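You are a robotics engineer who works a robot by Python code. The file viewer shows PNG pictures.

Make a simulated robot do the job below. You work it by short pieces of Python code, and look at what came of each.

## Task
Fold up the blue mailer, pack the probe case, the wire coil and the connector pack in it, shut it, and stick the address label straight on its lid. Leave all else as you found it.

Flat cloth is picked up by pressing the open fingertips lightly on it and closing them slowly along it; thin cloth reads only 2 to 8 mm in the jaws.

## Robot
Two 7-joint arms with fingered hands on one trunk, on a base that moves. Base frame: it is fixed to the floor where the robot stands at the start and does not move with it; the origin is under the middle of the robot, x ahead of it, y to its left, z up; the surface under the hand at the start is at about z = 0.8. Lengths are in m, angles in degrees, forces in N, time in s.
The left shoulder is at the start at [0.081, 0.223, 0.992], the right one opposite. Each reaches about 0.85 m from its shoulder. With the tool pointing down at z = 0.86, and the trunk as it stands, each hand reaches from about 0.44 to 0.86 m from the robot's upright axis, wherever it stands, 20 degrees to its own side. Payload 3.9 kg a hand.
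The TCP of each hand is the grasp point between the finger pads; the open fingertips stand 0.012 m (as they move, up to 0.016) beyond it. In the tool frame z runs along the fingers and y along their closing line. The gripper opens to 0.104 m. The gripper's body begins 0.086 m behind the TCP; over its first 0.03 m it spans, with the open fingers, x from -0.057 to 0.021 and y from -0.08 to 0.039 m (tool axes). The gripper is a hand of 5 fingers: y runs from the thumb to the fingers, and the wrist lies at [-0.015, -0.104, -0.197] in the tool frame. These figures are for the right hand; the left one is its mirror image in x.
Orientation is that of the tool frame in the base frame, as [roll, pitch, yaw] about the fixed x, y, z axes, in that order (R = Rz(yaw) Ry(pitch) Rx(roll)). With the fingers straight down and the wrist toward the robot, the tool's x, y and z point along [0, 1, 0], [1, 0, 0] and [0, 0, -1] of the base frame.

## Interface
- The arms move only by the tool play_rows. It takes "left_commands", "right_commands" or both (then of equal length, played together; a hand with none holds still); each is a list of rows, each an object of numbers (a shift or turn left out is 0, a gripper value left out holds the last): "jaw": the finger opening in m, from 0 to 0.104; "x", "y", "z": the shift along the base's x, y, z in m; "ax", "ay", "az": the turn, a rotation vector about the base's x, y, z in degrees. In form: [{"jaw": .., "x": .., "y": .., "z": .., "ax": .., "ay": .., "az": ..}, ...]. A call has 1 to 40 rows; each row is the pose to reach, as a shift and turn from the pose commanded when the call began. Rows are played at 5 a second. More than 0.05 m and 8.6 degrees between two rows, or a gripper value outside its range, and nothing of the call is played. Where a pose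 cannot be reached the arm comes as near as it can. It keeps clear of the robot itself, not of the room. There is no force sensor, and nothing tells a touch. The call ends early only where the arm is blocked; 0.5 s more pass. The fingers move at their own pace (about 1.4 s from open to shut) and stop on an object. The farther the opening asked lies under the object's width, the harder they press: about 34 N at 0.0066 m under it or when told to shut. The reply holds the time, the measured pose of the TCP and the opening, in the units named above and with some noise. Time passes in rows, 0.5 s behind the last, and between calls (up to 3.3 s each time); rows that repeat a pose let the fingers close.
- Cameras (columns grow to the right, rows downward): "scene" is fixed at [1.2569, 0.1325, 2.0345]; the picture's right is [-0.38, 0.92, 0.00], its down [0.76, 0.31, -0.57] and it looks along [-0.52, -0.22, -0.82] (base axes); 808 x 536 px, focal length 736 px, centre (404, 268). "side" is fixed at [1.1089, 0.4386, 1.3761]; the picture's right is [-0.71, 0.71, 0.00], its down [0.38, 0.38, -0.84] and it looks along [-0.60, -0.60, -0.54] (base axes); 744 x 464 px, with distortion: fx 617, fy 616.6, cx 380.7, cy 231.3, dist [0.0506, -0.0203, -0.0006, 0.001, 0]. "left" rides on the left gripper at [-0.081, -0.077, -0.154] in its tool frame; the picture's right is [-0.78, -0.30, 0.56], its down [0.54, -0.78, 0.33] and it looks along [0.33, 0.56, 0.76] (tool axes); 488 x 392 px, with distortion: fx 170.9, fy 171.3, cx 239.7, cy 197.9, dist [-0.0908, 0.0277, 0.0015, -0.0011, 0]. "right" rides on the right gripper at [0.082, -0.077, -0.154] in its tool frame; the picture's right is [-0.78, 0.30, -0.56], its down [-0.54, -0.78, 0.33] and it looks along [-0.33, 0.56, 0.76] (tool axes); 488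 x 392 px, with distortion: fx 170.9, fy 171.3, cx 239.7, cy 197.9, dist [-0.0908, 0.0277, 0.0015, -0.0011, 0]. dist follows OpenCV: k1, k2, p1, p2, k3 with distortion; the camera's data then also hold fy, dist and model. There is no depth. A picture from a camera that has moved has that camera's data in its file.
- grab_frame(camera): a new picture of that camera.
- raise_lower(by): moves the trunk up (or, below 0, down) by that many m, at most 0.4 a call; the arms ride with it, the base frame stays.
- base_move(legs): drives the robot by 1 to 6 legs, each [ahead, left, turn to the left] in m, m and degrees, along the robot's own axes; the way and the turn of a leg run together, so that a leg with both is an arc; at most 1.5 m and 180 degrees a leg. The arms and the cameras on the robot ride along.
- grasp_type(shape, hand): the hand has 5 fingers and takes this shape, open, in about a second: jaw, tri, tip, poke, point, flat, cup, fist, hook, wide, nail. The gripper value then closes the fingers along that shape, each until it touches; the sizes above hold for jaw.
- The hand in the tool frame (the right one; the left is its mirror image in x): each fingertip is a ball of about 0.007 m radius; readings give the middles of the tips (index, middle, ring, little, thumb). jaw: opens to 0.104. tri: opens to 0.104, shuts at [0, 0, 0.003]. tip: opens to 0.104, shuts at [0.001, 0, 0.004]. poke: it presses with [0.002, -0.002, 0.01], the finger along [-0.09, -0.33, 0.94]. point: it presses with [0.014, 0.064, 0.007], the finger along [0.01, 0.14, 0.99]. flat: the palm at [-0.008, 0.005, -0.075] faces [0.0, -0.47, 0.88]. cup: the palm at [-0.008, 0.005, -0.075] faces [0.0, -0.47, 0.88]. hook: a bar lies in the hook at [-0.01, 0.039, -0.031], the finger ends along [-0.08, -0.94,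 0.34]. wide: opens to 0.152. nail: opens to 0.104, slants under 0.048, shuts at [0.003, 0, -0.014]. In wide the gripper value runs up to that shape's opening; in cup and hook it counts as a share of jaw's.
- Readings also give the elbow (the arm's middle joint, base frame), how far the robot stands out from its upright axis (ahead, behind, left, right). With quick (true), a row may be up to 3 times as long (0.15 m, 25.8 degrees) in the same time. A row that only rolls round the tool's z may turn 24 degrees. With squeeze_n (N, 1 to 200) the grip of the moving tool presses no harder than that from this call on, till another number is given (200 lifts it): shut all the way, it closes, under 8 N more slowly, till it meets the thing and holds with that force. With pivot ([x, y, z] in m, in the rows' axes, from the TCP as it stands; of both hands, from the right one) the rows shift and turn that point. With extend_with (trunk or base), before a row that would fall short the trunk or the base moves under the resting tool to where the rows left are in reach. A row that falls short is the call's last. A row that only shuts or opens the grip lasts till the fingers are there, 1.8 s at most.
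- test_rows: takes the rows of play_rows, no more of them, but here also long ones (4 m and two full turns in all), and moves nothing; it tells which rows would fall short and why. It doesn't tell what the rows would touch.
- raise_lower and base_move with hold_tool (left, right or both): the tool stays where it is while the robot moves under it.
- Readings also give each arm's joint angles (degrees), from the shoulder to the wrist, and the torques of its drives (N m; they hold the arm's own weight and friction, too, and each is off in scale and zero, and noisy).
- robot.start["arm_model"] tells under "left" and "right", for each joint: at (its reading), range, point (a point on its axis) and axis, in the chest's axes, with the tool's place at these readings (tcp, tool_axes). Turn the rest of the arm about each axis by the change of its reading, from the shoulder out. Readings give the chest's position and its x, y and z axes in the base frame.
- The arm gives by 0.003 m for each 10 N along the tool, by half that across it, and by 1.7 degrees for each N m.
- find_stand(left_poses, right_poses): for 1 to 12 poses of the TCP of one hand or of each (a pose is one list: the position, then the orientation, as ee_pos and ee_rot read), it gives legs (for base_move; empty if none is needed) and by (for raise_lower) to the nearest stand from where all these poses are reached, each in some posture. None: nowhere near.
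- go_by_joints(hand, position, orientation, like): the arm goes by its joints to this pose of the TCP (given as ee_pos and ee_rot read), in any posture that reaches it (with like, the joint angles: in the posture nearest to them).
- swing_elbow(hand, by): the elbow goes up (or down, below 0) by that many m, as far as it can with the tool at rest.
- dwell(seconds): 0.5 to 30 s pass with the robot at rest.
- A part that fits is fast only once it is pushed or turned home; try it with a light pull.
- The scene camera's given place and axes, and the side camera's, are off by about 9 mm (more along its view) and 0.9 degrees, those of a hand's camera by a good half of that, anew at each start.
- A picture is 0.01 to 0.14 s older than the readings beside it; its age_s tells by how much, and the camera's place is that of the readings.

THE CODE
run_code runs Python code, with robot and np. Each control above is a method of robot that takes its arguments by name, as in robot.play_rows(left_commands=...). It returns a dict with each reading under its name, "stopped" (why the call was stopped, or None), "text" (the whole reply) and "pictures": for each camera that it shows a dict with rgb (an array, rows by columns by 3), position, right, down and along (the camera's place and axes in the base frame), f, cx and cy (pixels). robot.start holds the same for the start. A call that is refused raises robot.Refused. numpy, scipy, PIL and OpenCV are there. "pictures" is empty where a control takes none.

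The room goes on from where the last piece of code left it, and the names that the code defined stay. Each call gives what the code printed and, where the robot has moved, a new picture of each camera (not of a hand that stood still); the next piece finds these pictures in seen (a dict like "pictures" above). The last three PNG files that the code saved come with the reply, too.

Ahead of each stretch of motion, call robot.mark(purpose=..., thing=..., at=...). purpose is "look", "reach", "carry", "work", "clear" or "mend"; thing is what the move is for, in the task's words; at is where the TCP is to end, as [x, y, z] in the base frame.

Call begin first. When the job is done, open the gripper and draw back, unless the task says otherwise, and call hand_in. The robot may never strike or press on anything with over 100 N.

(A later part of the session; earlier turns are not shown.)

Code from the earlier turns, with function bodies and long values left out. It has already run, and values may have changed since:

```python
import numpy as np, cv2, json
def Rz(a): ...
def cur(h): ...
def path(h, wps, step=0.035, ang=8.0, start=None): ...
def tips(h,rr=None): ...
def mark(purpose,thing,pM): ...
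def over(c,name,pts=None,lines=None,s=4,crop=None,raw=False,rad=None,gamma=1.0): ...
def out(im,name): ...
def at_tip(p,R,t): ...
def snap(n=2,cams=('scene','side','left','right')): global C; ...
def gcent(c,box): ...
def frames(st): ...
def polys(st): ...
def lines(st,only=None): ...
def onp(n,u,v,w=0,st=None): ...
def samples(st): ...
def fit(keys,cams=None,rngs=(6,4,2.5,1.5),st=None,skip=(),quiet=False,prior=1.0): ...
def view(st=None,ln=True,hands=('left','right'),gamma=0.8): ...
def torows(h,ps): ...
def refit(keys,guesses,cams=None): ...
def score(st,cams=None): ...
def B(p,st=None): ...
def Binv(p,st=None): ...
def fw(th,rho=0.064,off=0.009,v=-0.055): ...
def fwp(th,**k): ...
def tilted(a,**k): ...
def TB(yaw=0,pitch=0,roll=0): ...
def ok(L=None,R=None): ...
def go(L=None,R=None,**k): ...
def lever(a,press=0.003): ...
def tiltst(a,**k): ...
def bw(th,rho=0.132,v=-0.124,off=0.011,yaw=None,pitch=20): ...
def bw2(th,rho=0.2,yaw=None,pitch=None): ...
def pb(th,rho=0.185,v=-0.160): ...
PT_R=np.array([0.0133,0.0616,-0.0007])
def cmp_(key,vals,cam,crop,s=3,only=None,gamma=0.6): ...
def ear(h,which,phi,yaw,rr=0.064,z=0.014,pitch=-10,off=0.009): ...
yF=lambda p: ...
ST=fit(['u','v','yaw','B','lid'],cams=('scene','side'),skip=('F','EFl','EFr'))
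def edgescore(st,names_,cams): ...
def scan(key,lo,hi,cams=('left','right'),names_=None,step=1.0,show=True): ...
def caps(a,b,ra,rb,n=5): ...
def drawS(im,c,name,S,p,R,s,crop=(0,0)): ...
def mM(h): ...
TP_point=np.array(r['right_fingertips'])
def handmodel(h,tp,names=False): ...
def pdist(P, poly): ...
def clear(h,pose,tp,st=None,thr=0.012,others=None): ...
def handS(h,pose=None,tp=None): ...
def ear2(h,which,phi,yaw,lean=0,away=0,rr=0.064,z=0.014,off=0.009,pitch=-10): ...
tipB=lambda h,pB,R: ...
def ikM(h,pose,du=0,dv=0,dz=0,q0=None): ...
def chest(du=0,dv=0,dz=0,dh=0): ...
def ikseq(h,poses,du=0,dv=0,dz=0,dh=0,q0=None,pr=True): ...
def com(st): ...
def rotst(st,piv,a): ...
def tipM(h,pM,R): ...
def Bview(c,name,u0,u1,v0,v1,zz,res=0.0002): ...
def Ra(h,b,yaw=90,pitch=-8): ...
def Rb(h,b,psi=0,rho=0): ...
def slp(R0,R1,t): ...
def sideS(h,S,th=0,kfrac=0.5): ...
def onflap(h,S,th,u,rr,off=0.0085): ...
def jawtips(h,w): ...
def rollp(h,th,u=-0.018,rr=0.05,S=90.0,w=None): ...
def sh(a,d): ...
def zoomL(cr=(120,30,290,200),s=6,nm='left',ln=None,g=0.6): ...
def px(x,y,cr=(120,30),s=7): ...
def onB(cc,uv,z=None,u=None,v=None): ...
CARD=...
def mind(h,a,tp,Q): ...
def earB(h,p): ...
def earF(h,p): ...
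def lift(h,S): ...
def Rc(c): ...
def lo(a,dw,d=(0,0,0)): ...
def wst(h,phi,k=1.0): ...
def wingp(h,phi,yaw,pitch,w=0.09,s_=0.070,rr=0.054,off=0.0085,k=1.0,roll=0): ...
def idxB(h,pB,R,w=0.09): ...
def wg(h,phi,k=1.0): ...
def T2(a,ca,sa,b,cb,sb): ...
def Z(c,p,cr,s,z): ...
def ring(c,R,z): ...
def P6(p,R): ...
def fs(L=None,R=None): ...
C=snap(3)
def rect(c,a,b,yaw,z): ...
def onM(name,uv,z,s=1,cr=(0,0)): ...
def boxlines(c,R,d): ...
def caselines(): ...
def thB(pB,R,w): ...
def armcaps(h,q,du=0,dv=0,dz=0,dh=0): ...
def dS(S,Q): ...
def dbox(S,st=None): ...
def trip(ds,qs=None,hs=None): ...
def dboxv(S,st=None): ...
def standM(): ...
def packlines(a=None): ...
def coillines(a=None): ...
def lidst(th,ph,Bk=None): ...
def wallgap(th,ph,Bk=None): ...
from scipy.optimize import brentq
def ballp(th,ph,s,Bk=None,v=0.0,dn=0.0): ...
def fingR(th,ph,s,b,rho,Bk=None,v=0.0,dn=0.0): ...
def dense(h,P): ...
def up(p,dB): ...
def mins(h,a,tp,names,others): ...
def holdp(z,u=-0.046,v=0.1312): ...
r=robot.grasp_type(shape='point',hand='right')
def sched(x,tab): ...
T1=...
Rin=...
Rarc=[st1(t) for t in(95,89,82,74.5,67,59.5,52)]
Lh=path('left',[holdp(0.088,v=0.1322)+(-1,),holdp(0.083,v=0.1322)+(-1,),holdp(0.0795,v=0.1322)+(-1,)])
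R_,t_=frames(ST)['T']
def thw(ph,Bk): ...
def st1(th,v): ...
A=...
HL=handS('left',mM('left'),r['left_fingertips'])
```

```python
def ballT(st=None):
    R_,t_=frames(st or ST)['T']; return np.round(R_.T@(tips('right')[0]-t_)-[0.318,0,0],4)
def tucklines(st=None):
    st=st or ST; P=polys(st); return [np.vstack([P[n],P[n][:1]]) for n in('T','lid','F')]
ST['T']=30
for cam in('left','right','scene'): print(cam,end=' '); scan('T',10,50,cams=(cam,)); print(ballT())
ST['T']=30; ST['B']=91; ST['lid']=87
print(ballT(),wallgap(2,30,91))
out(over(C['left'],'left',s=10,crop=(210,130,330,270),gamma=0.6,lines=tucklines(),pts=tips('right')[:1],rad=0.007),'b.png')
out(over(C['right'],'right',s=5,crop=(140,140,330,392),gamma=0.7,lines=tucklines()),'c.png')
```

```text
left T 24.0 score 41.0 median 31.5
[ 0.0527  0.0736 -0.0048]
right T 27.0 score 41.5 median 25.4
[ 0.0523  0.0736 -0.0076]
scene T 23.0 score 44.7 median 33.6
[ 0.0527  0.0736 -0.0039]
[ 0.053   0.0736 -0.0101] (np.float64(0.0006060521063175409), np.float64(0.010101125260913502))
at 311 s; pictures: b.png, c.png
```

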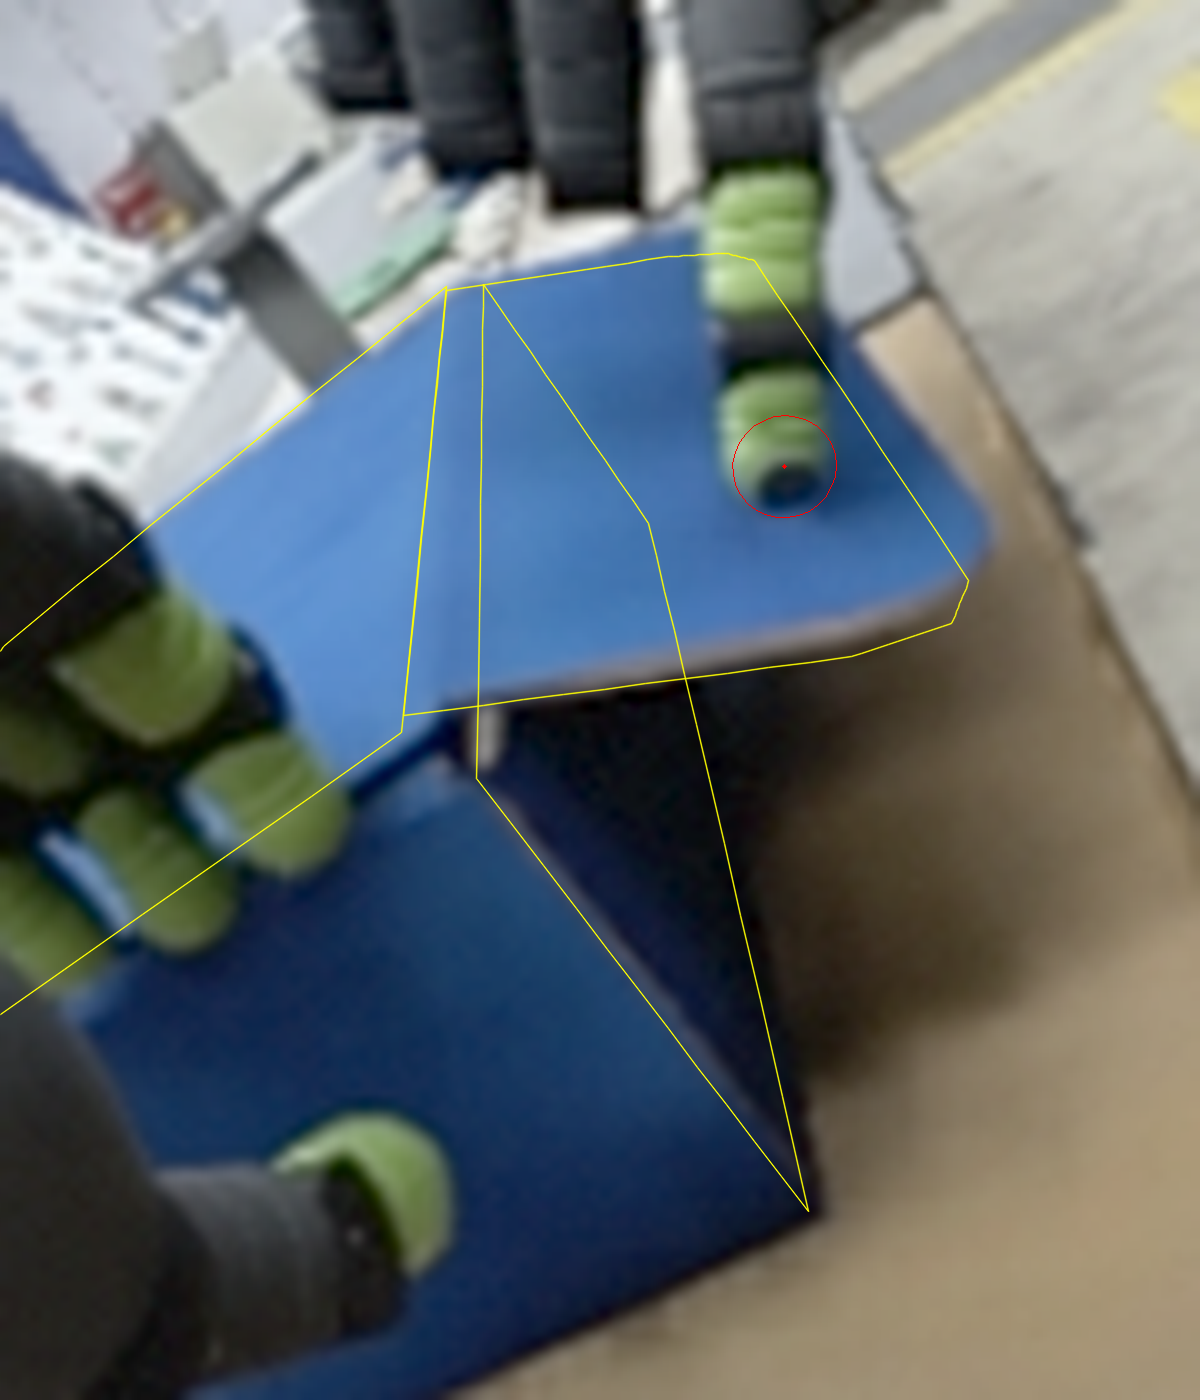

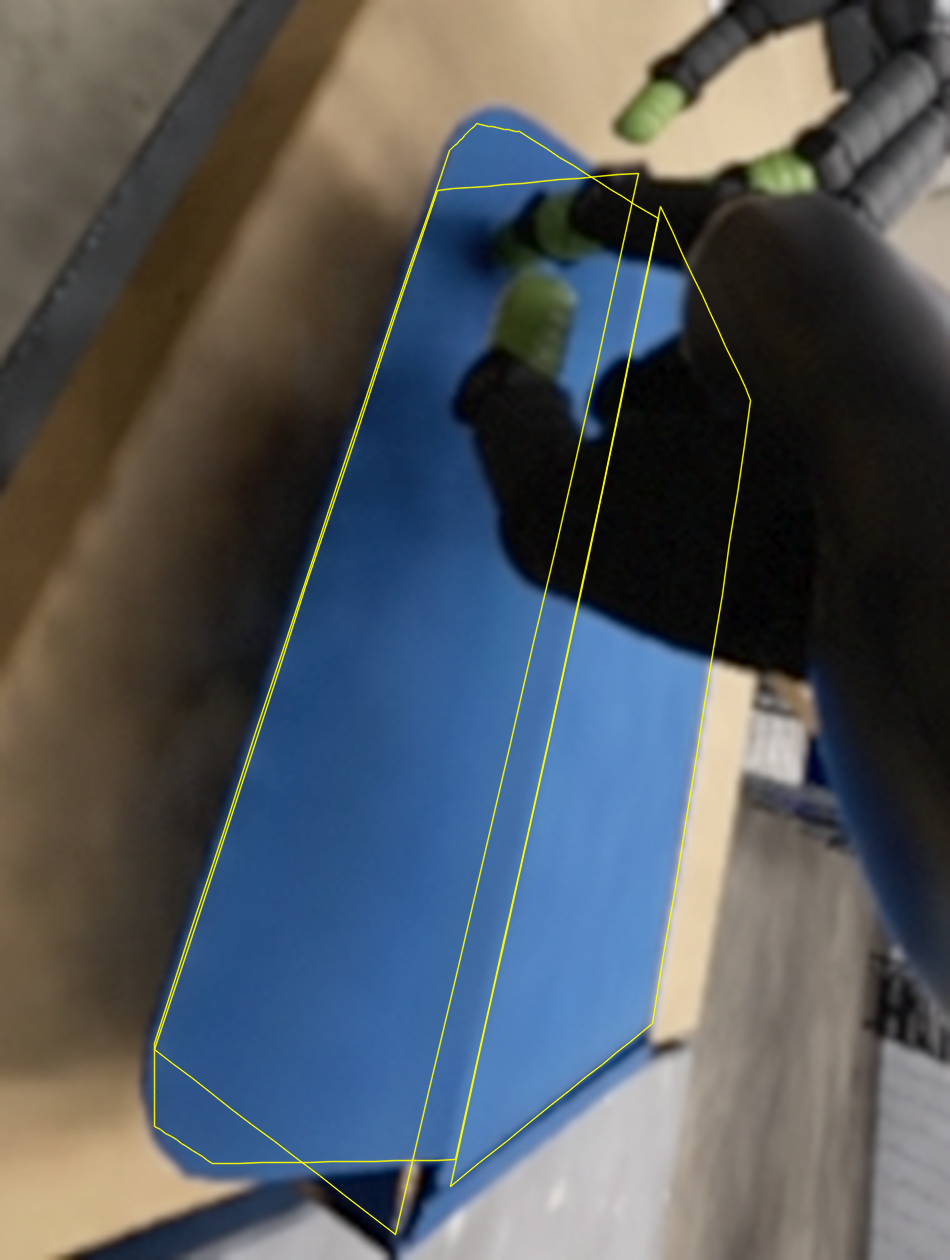

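```python
A=[fingR(thw(ph,92),ph,s,b,rho,92,0.068,0.006) for ph,s,b,rho in((40,0.0525,36,6),(52,0.052,42,4),(62,0.0515,48,2),(70,0.051,52,0))]
for a in A: print(np.round(Binv(a[0]+a[1]@PT_R),4))
print(clear('right',A[-1],TP_point,lidst(thw(70,92),70,92),thr=0.02),np.round(ikseq('right',A)[:,:7]))
go(None,A)
print(np.round([Binv(t) for t in tips('left')],4)); print(np.round(Binv(tips('right')[0]),4))
snap(2)
def fitlid(th,ph,Bk):
    ST.update(lidst(th,ph,Bk)); ST.update(fit(['u','v','yaw','B','lid'],cams=('scene','side'),skip=('T',)))
    old=ST['T']
    for cam in('left','right'): print(cam,end=' '); scan('T',ph-20,ph+15,cams=(cam,)); print(ballT()); 
    scan('T',ph-20,ph+15,cams=('left','right')); print('theta',180-ST['B']-ST['lid'],ballT())
def tuckview():
    out(over(C['left'],'left',s=10,crop=(205,120,325,260),gamma=0.6,lines=tucklines(),pts=tips('right')[:1],rad=0.007),'b.png')
    out(over(C['right'],'right',s=5,crop=(140,140,340,392),gamma=0.7,lines=tucklines()),'c.png')
    out(over(C['side'],'side',s=8,gamma=0.8,crop=(335,20,485,145),lines=tucklines()),'a.png')
fitlid(thw(68,91),68,91); tuckview()
```

```text
[-0.1221  0.068   0.0542]
[-0.1151  0.068   0.0499]
[-0.1086  0.068   0.049 ]
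[-0.1031  0.068   0.0512]
right max err 0 mm 0.0 deg qmin [61, 33, -104, 128, -7, -62, 9] qmax [64, 34, -100, 129, 14, -61, 13]
['F:iT 10', 'T:iT -8'] [[  64.   34. -100.  129.   14.  -61.   13.]
 [  63.   34. -101.  129.    5.  -61.   12.]
 [  61.   33. -103.  129.   -3.  -61.   11.]
 [  61.   33. -104.  128.   -7.  -62.    9.]]
t 312.8 stopped: None
left M [-0.1183, 0.075, 0.0755] err mm [0.8, -3.0, 4.9] deg [-0.9, -0.5, 0.1] w 0.0309 jaw q [27, 53, -42, 95, 131, -56, -88] tau [4.6, 6.27, 1.75, 2.66, -0.74, -0.5, 0.05] elb [-0.44, 0.4, 0.22]
right M [-0.1523, -0.0695, 0.0683] err mm [-4.1, 2.7, 1.3] deg [1.0, 0.4, 1.4] w 0.0 point q [60, 34, -102, 129, -7, -61, 8] tau [13.33, 1.03, 6.76, 1.94, -0.98, -0.42, -0.2] elb [-0.29, -0.47, 0.25]
[[-0.0633  0.1315  0.0858]
 [-0.0457  0.13    0.0847]
 [-0.0285  0.1327  0.0884]
 [-0.0128  0.1371  0.1005]
 [-0.0571  0.167   0.0587]]
[-0.1079  0.0723  0.0523]
{'u': -0.0377, 'v': -0.0672, 'yaw': 7.33, 'B': (91.4, 79), 'lid': (86.3, 68)} [('scene', 236, 0.34), ('side', 266, 0.35)]
left T 49.0 score 55.1 median 40.3
[ 0.0489  0.0747 -0.0047]
right T 55.0 score 42.0 median 41.2
[ 0.0481  0.0747 -0.0098]
T 54.0 score 92.5 median 81.7
theta 2.258496235964415 [ 0.0483  0.0747 -0.0089]
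at 313 s; pictures: scene, right, side, b.png, c.png, a.png
```

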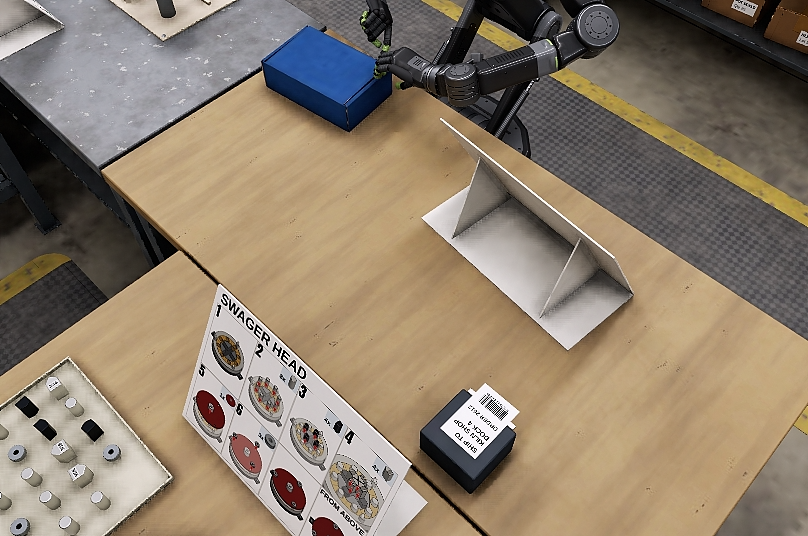

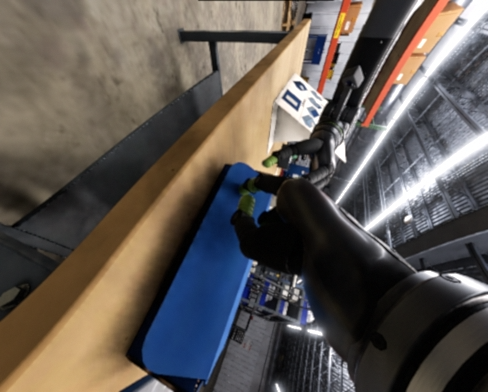

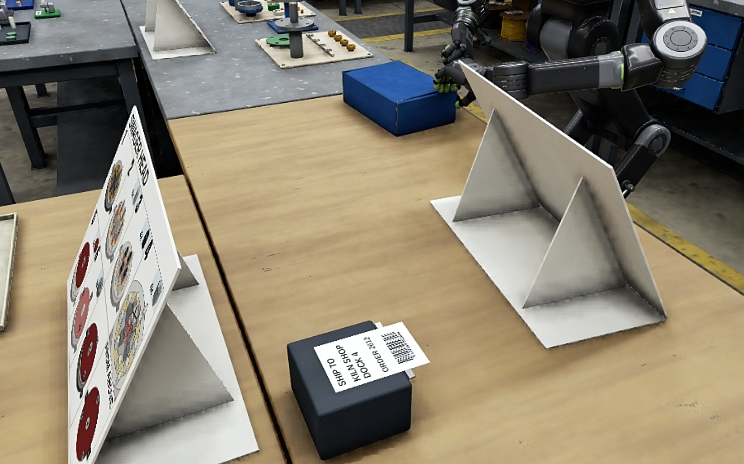

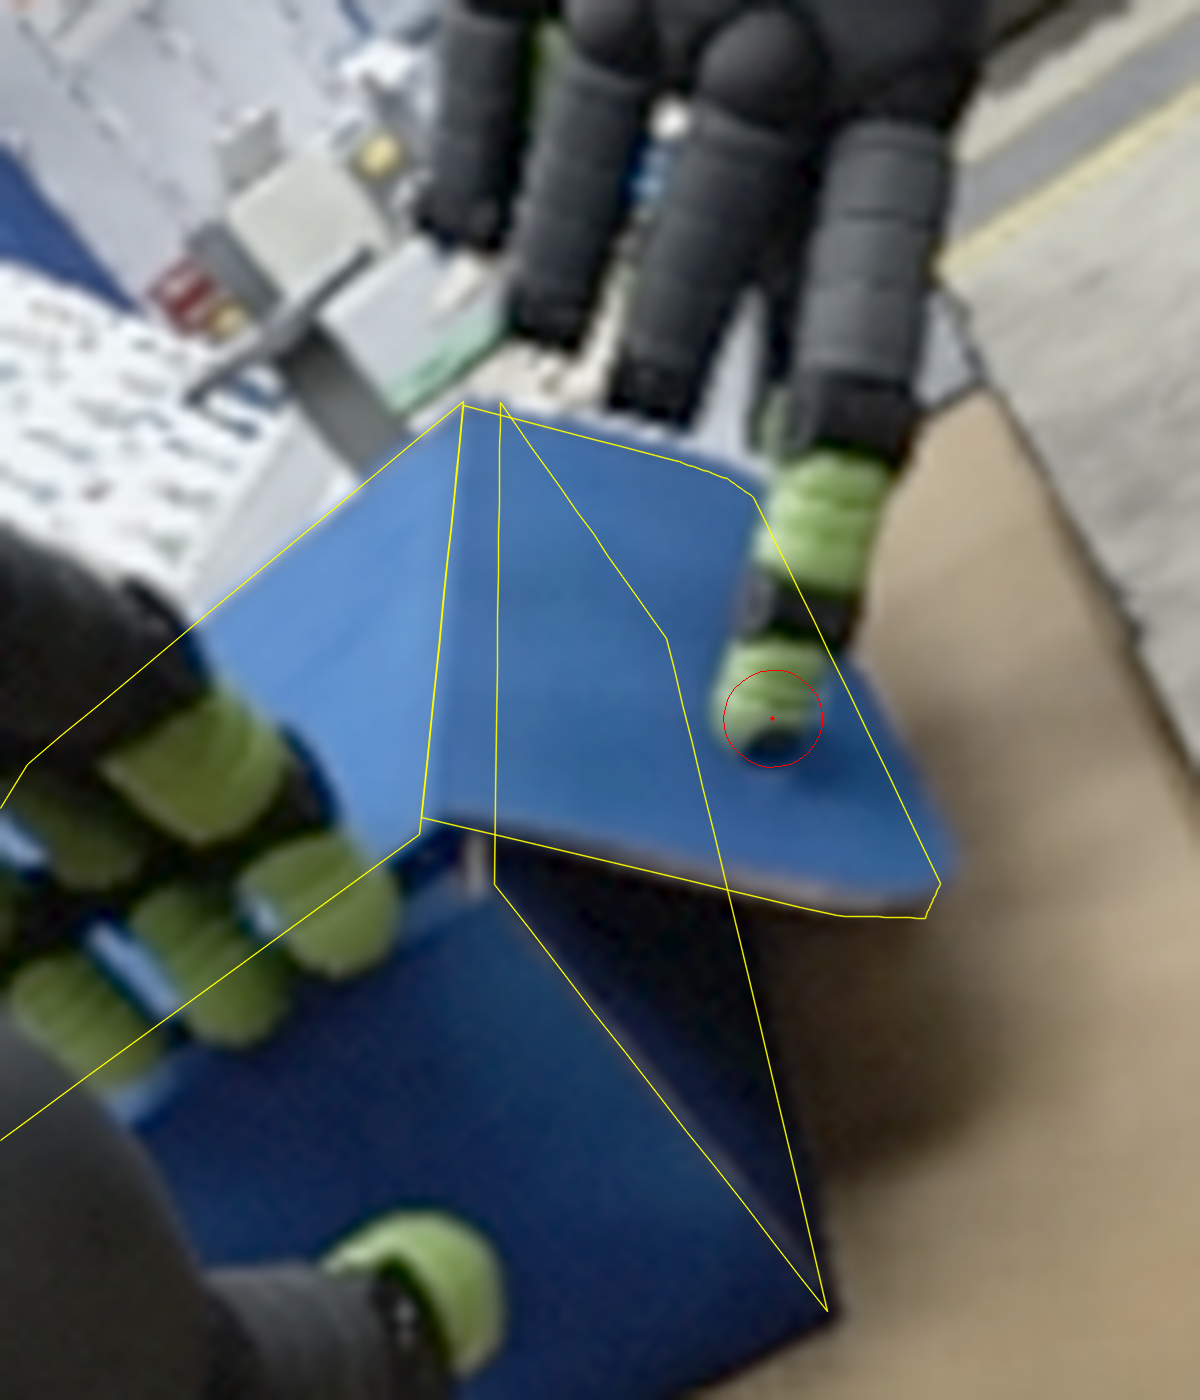

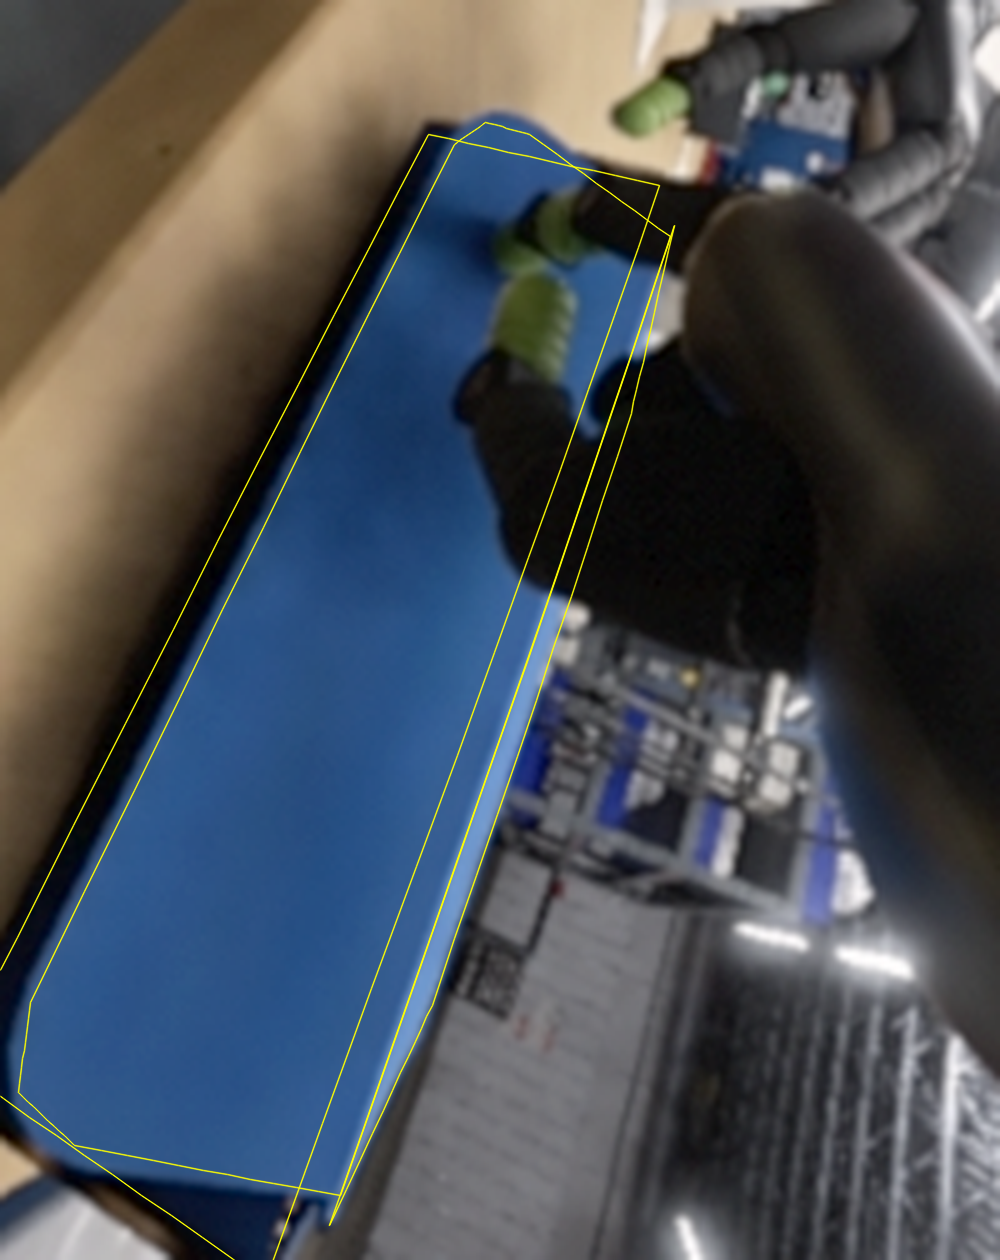

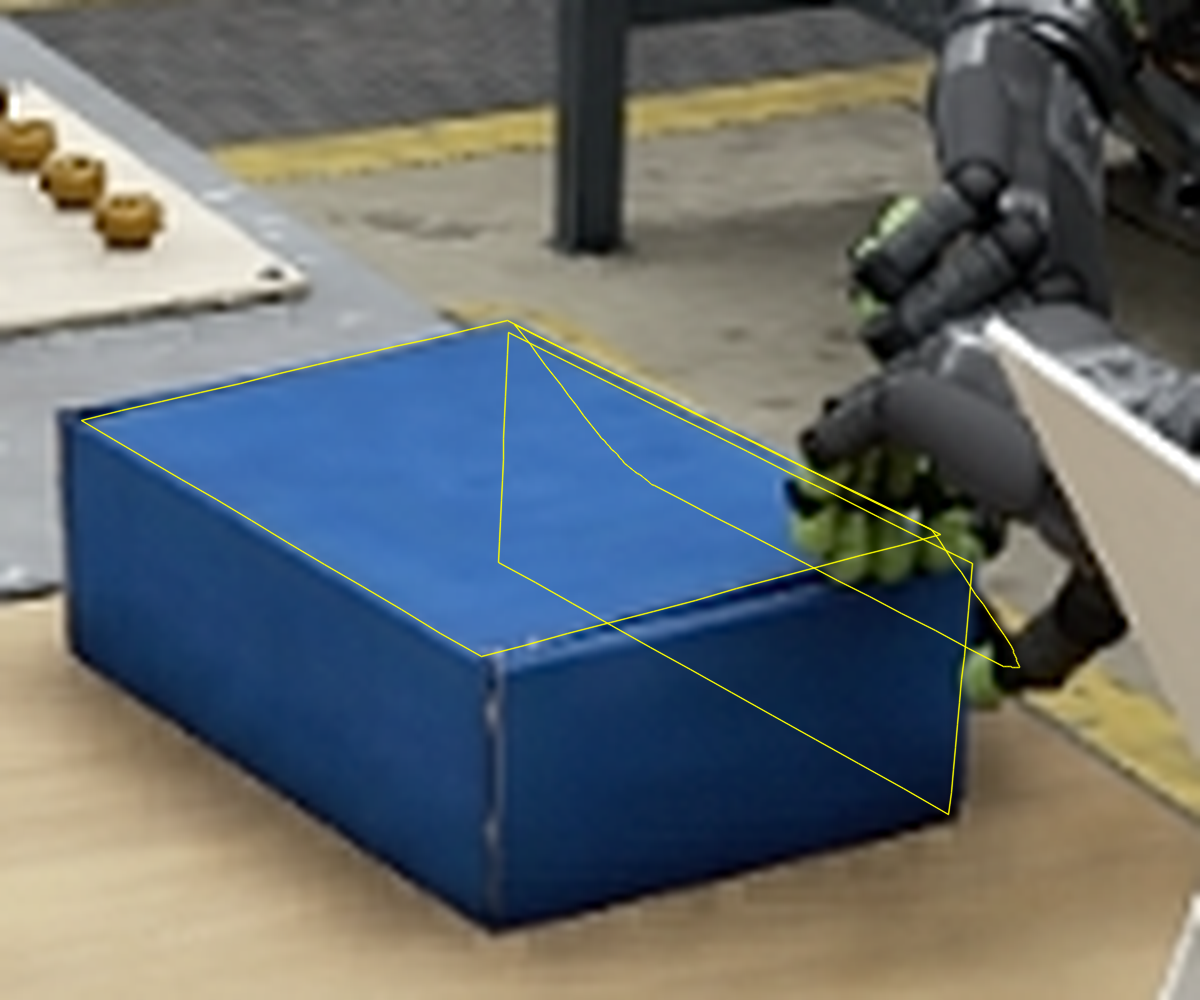

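```python
ST['F']=90; ST['T']=52
print(np.round(Binv(tips('right')[0]),4), np.round(Binv(cur('right')[0]+cur('right')[1]@PT_R),4))
RS=TB(-86.2,0,4); tS=jawtips('left',0.075)
def backp(u,z,v=0.068): 
    mid=(tS[0]+tS[4])/2; return (at_tip(B([u,v,z]),RS,mid),RS,0.075)
for u in(0.09,0.092,0.094): print(u,clear('left',backp(u,0.058),tS,thr=0.008),np.round([Binv(backp(u,0.058)[0]+RS@t) for t in tS[[0,4]]],4).tolist())
pl=cur('left')[0]
Lm=path('left',[(up(pl,[0,0.003,0.02]),None,None,-1),(B([0.0,0.135,0.122]),TB(-88,20,2),0.05,0.045),(B([0.075,0.092,0.122]),TB(-86.5,5,4),0.075,0.045),backp(0.103,0.098)+(-1,),backp(0.104,0.072)+(-1,),backp(0.099,0.059)+(-1,),backp(0.0925,0.058)+(-1,)])
o=ikseq('left',Lm)
for a,q in zip(Lm,o): print(np.round(Binv(a[0]),3),np.round(q[:7]).astype(int),clear('left',a,jawtips('left',a[2]),thr=0.012),'card %.3f'%dS(armcaps('left',q[:7]),CARD))
for ps,b in((25,45),(28,55),(28,62)):
  for th,ph in((2.5,38),(10,75),(27,100),(21,101)):
    a=tipM('right',ballp(th,ph,0.052,90,0.068),Rb('right',b,ps,0)); S=handS('right',a,TP_point); q=ikseq('right',[a],pr=False)[0]
    print(ps,b,th,ph,clear('right',a,TP_point,lidst(th,ph,90),thr=0.015),'cam',np.round(S[-1,:3],3),np.round(q).astype(int), np.round(Rz(-ST['yaw'])@a[1][:,2],2))
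```

```text
[-0.1152  0.0747  0.0523] [-0.1106  0.0702  0.0512]
0.09 ['B:t2 -4', 'lid:t2 -2', 'EBl:t2 7', 'Sl:t2 8', 'Kl:t2 2', 'Il:t2 3', 'Wl:t2 2'] [[0.0898, 0.0227, 0.0571], [0.0902, 0.1133, 0.0589]]
0.092 ['B:t2 -2', 'lid:t2 -0', 'Kl:t2 4', 'Il:t2 4', 'Wl:t2 4'] [[0.0918, 0.0227, 0.0571], [0.0922, 0.1133, 0.0589]]
0.094 ['B:t2 0', 'lid:t2 2', 'Kl:t2 5', 'Il:t2 6', 'Wl:t2 6'] [[0.0938, 0.0227, 0.0571], [0.0942, 0.1133, 0.0589]]
left max err 0 mm 0.0 deg qmin [29, 25, -66, 64, 88, -65, -86] qmax [69, 54, -42, 97, 131, -54, -48]
[-0.062  0.157  0.09 ] [ 29  54 -42  96 131 -56 -86] [] card 0.106
[-0.041  0.15   0.101] [ 35  54 -45  97 124 -54 -77] [] card 0.116
[-0.021  0.142  0.111] [ 42  52 -49  97 116 -54 -68] [] card 0.127
[0.    0.135 0.122] [ 49  50 -52  96 109 -56 -59] [] card 0.139
[0.038 0.114 0.122] [ 58  43 -57  89 100 -59 -52] [] card 0.153
[0.075 0.092 0.122] [ 65  35 -62  80  93 -63 -48] [] card 0.168
[0.106 0.068 0.102] [ 69  26 -65  67  89 -65 -50] [] card 0.180
[0.107 0.068 0.076] [ 67  25 -65  64  89 -63 -53] [] card 0.178
[0.102 0.068 0.063] [ 66  25 -66  65  89 -62 -53] ['B:t2 5', 'lid:t2 6', 'Sl:t2 12', 'Kl:t2 9', 'Il:t2 10', 'Wl:t2 10'] card 0.177
[0.096 0.068 0.062] [ 65  26 -66  67  88 -61 -52] ['B:t2 -1', 'lid:t2 0', 'EBl:t2 9', 'Sl:t2 8', 'Kl:t2 4', 'Il:t2 5', 'Wl:t2 4'] card 0.178
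25 45 2.5 38 ['T:iT -1'] cam [-0.25  -0.204  0.135] [  89   35 -122  121   16  -22    1    0    0] [ 0.69  0.17 -0.7 ]
25 45 10 75 ['F:iT 13', 'lid:r1 12', 'T:iT -1'] cam [-0.231 -0.202  0.135] [  92   33 -123  118   16  -19    3    0    0] [ 0.69  0.17 -0.7 ]
25 45 27 100 ['lid:r1 5', 'T:iT -1'] cam [-0.21  -0.199  0.176] [ 103   30 -128  117   19  -14    8    0    0] [ 0.69  0.17 -0.7 ]
25 45 21 101 ['F:iT -1', 'lid:r1 -0', 'T:m1 -3'] cam [-0.21  -0.199  0.158] [  99   31 -127  116   18  -15    7    0    0] [ 0.69  0.17 -0.7 ]
28 55 2.5 38 ['T:iT -2'] cam [-0.248 -0.214  0.104] [  79   41 -115  122   -1  -20    0    0    0] [ 0.78  0.26 -0.57]
28 55 10 75 ['F:iT 13', 'T:iT -1'] cam [-0.229 -0.211  0.105] [  81   39 -116  118   -1  -17    2    0    0] [ 0.78  0.26 -0.57]
28 55 27 100 ['lid:r1 9', 'T:iT -1'] cam [-0.208 -0.209  0.145] [  91   38 -119  118    6  -15    4    0    0] [ 0.78  0.26 -0.57]
28 55 21 101 ['F:iT -1', 'lid:r1 2', 'T:iT -1'] cam [-0.209 -0.209  0.128] [  87   38 -118  117    3  -15    3    0    0] [ 0.78  0.26 -0.57]
28 62 2.5 38 ['T:iT -2'] cam [-0.252 -0.216  0.082] [  68   44 -108  122  -14  -19    0    0    0] [ 0.84  0.29 -0.46]
28 62 10 75 ['F:iT 13', 'T:iT -1'] cam [-0.232 -0.214  0.083] [  70   43 -108  118  -12  -16    1    0    0] [ 0.84  0.29 -0.46]
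28 62 27 100 ['lid:r1 13', 'T:iT -1'] cam [-0.211 -0.211  0.123] [  80   42 -111  119   -5  -16    2    0    0] [ 0.84  0.29 -0.46]
28 62 21 101 ['F:iT -1', 'lid:r1 7', 'T:iT -1'] cam [-0.212 -0.211  0.106] [  76   42 -109  117   -8  -15    2    0    0] [ 0.84  0.29 -0.46]
at 313 s; pictures: none, as the robot has not moved
```

```python
def fing2(pB,b,ps): return tipM('right',B(pB),Rb('right',b,ps,0))
Re=path('right',[fing2([-0.119,0.068,0.056],50,6)+(-1,),fing2([-0.1255,0.066,0.0635],48,13)+(-1,),fing2([-0.127,0.064,0.066],48,20)+(-1,)])
Lm=[cur('left')]*2+path('left',[(up(pl,[0,0.003,0.02]),None,None,-1),(B([0.0,0.135,0.122]),TB(-88,20,2),0.05,0.045),(B([0.075,0.092,0.122]),TB(-86.5,5,4),0.075,0.045),backp(0.106,0.098,0.062)+(-1,),backp(0.108,0.072,0.062)+(-1,),backp(0.104,0.059,0.062)+(-1,)])
mark('mend','blue mailer',backp(0.093,0.058,0.062)[0])
go(Lm,Re)
print(np.round(Binv(tips('right')[0]),4))
snap(2)
fitlid(2.5,35,91); tuckview()
print(np.round([Binv(t) for t in tips('left')],4))
out(over(C['left'],'left',s=3,gamma=0.6,lines=tucklines(),pts=tips('left')),'b.png')
```

```text
t 316.4 stopped: None
left M [0.0584, 0.0075, 0.0641] err mm [-2.2, -0.3, 1.0] deg [-0.3, 0.6, -0.2] w 0.0758 jaw q [66, 24, -66, 64, 89, -62, -53] tau [14.87, 0.59, 5.47, 3.23, 0.52, 0.39, 0.08] elb [-0.25, 0.27, 0.28]
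right M [-0.1416, -0.0721, 0.0802] err mm [-0.5, 0.7, -1.5] deg [0.3, -0.1, -0.2] w 0.0 point q [76, 40, -110, 126, 13, -32, -6] tau [11.96, -0.15, 5.81, 3.91, 0.05, 0.39, -0.16] elb [-0.28, -0.5, 0.33]
[-0.1271  0.0661  0.0635]
{'u': -0.0381, 'v': -0.0658, 'yaw': 7.88, 'B': (95.3, 37), 'lid': (83.3, 34)} [('scene', 156, 0.71), ('side', 182, 0.31)]
left T 31.0 score 19.3 median 5.8
[ 0.0461  0.0659 -0.005 ]
right T 29.0 score 38.9 median 26.0
[ 0.0463  0.0659 -0.0033]
T 31.0 score 55.6 median 31.8
theta 1.3929742351267862 [ 0.0461  0.0659 -0.005 ]
[[0.1022 0.015  0.0597]
 [0.1192 0.0168 0.0601]
 [0.1364 0.0159 0.0653]
 [0.1491 0.0184 0.0788]
 [0.1038 0.1049 0.0609]]
at 316 s; pictures: scene, right, left, side, c.png, a.png, b.png
```

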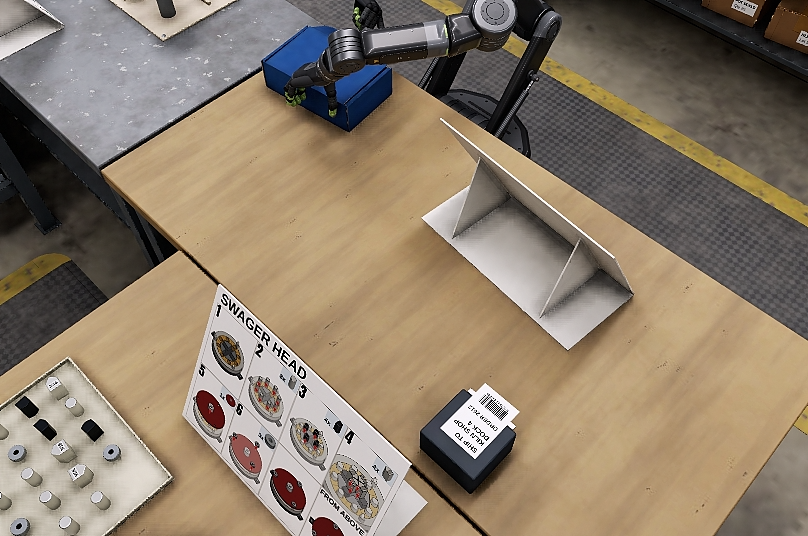

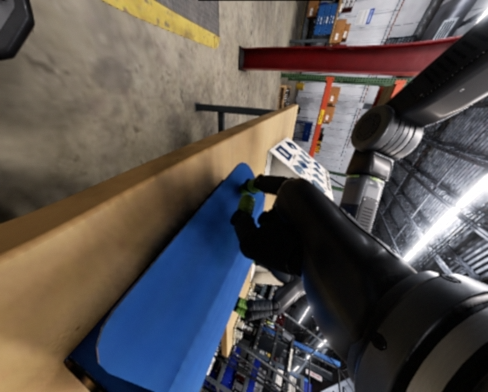

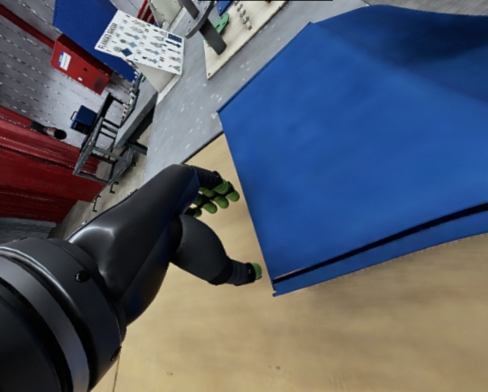

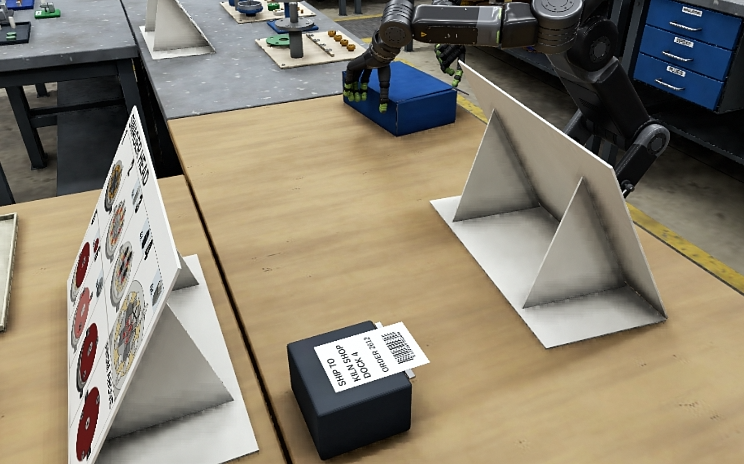

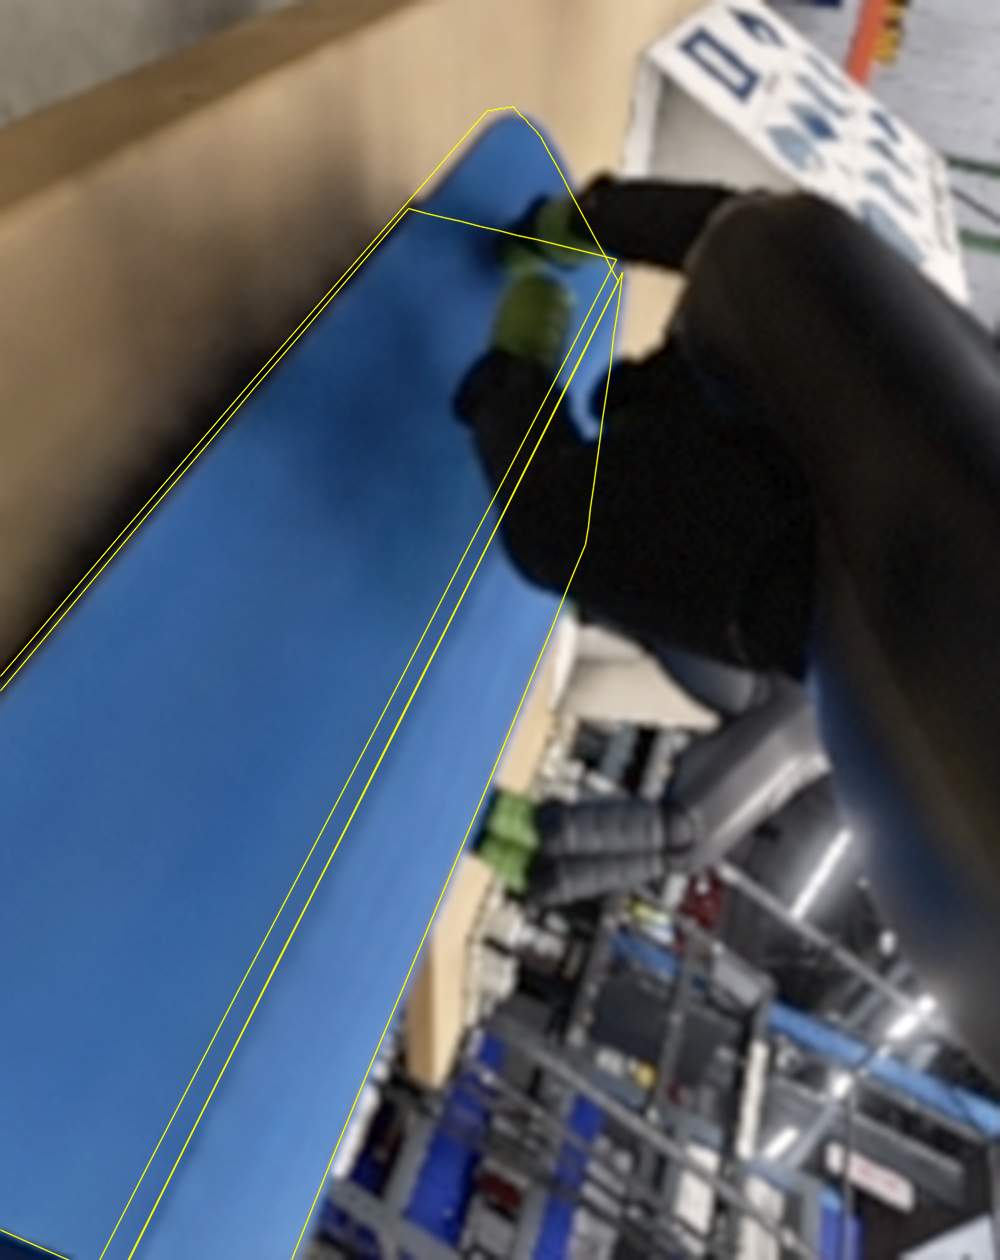

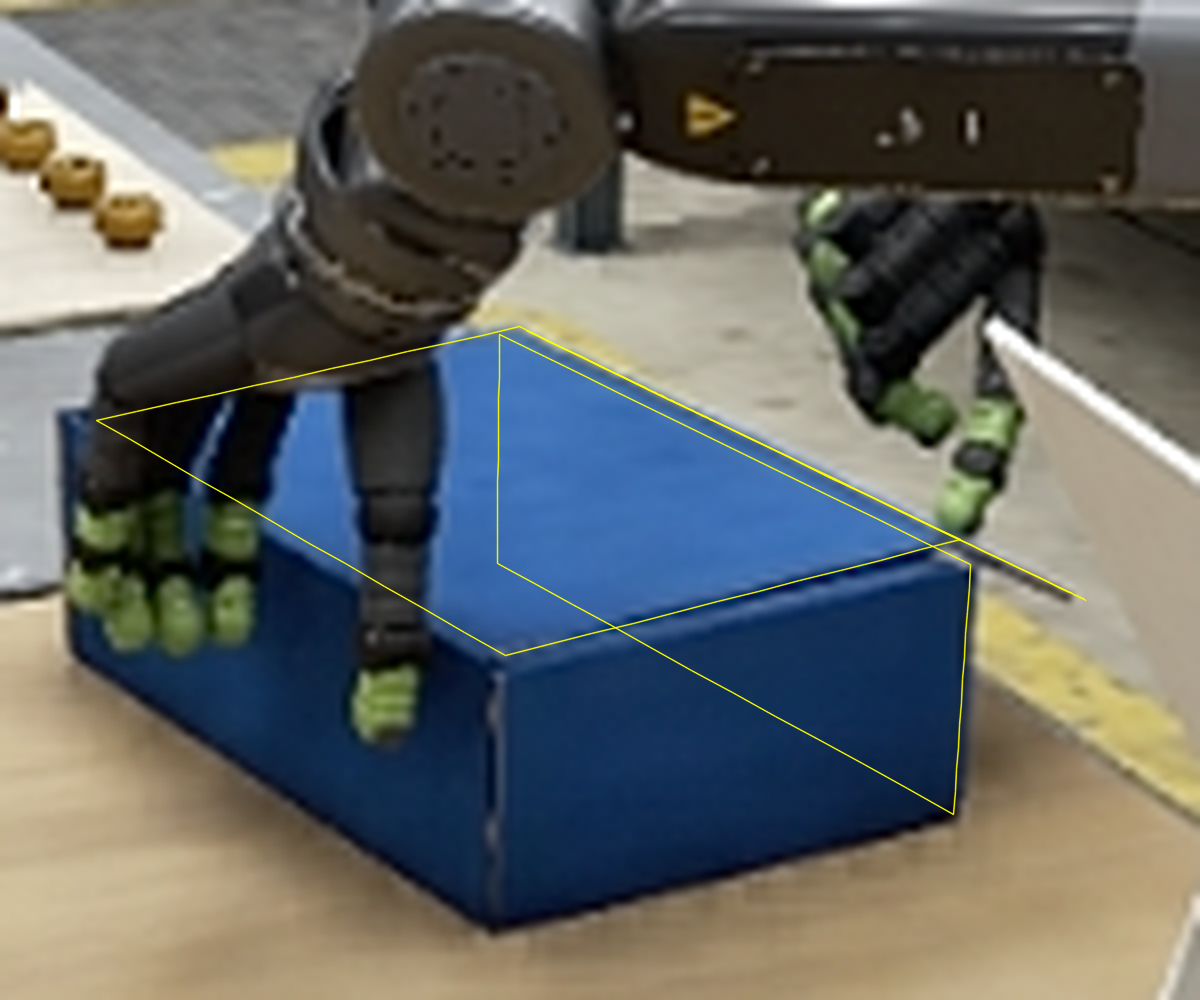

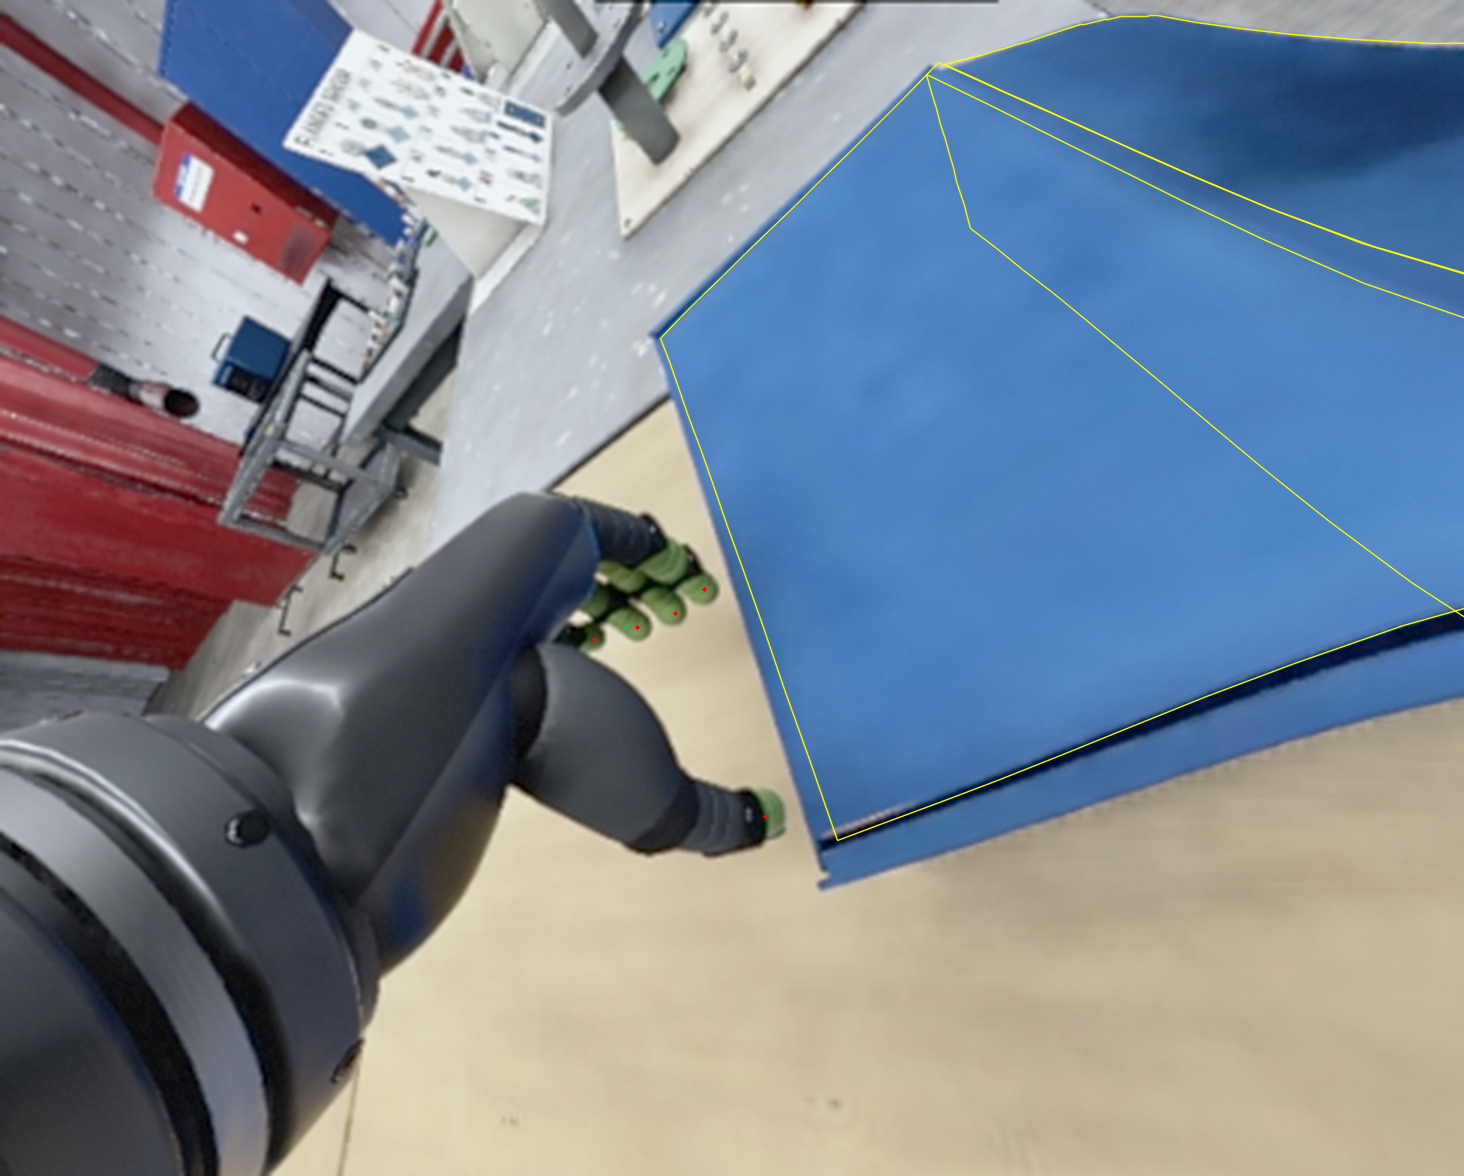

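```python
ST.update({'u':-0.0377,'v':-0.0672,'yaw':7.33,'B':91.4,'lid':86.6,'T':33,'F':90.0})
print(ballT(),np.round([Binv(t) for t in tips('left')[[0,4]]],4))
def fing3(th,ph,s,b,ps,dn,Bk=92,v=0.064): return tipM('right',ballp(th,ph,s,Bk,v,dn),Rb('right',b,ps,0))
A=[fing3(thw(ph,92),ph,s,b,21,dn) for ph,s,b,dn in((40,0.051,48,0.002),(52,0.053,50,0.004),(63,0.054,53,0.005),(72,0.054,56,0.005),(78,0.054,58,0.005))]
A2=[fing3(th,ph,0.054,b,21,0.005) for th,ph,b in((9,81,59),(12.5,84,60),(16,88,61))]
for a in A+A2: print(np.round(Binv(a[0]+a[1]@PT_R),4))
print([(ph,round(thw(ph,92),1),np.round(wallgap(thw(ph,92),ph,92)[1],3)) for ph in(63,72,78,81,84,88,92,96)])
print(np.round(ikseq('right',A+A2)[:,:7]))
Lb=path('left',[backp(0.0945,0.057,0.062)+(-1,)])
mark('work','tuck',A2[-1][0])
go(Lb+Lb,[cur('right')]+A)
snap(2)
print(np.round(Binv(tips('right')[0]),4),np.round([Binv(t) for t in tips('left')[[0,4]]],4))
ST.update(lidst(thw(76,91.4),76,91.4)); tuckview()
out(over(C['left'],'left',s=3,gamma=0.6,lines=tucklines(),pts=tips('left')),'b.png')
```

```text
[ 0.0523  0.0661 -0.0076] [[0.1019 0.0173 0.0597]
 [0.1026 0.1073 0.0609]]
[-0.1231  0.064   0.0558]
[-0.1167  0.064   0.0468]
[-0.1092  0.064   0.0425]
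[-0.1028  0.064   0.0432]
[-0.0987  0.064   0.0464]
[-0.0973  0.064   0.0529]
[-0.0959  0.064   0.0626]
[-0.0931  0.064   0.0717]
[(63, 3.2, np.float64(0.011)), (72, 4.8, np.float64(0.015)), (78, 6.6, np.float64(0.02)), (81, 7.8, np.float64(0.023)), (84, 9.5, np.float64(0.028)), (88, 12.5, np.float64(0.036)), (92, 16.5, np.float64(0.047)), (96, 21.5, np.float64(0.061))]
right max err 0 mm 0.0 deg qmin [64, 40, -111, 120, -5, -30, -7] qmax [77, 43, -102, 124, 13, -25, -6]
[[  77.   40. -111.  124.   13.  -30.   -7.]
 [  73.   40. -110.  122.    9.  -29.   -6.]
 [  69.   41. -107.  121.    4.  -27.   -6.]
 [  66.   41. -105.  120.   -1.  -26.   -6.]
 [  64.   42. -103.  120.   -4.  -25.   -6.]
 [  64.   42. -103.  120.   -5.  -26.   -6.]
 [  65.   43. -102.  121.   -5.  -26.   -6.]
 [  65.   43. -102.  122.   -5.  -26.   -6.]]
t 318.1 stopped: None
left M [0.0498, 0.0038, 0.0642] err mm [-1.3, -2.8, 3.1] deg [-0.3, 0.1, -0.7] w 0.0754 jaw q [66, 26, -68, 67, 90, -60, -51] tau [13.36, -1.22, 4.96, 3.2, 1.42, -0.32, 0.25] elb [-0.26, 0.27, 0.28]
right M [-0.12, -0.0685, 0.0625] err mm [-5.6, 1.5, 0.1] deg [0.8, 0.7, 1.2] w 0.0 point q [63, 43, -102, 120, -2, -24, -9] tau [13.3, 1.65, 6.69, 1.22, -0.22, -1.11, -0.25] elb [-0.31, -0.51, 0.28]
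[-0.109   0.0707  0.0452] [[0.0926 0.0148 0.0598]
 [0.0956 0.1047 0.0602]]
at 318 s; pictures: scene, right, left, side, c.png, a.png, b.png
```

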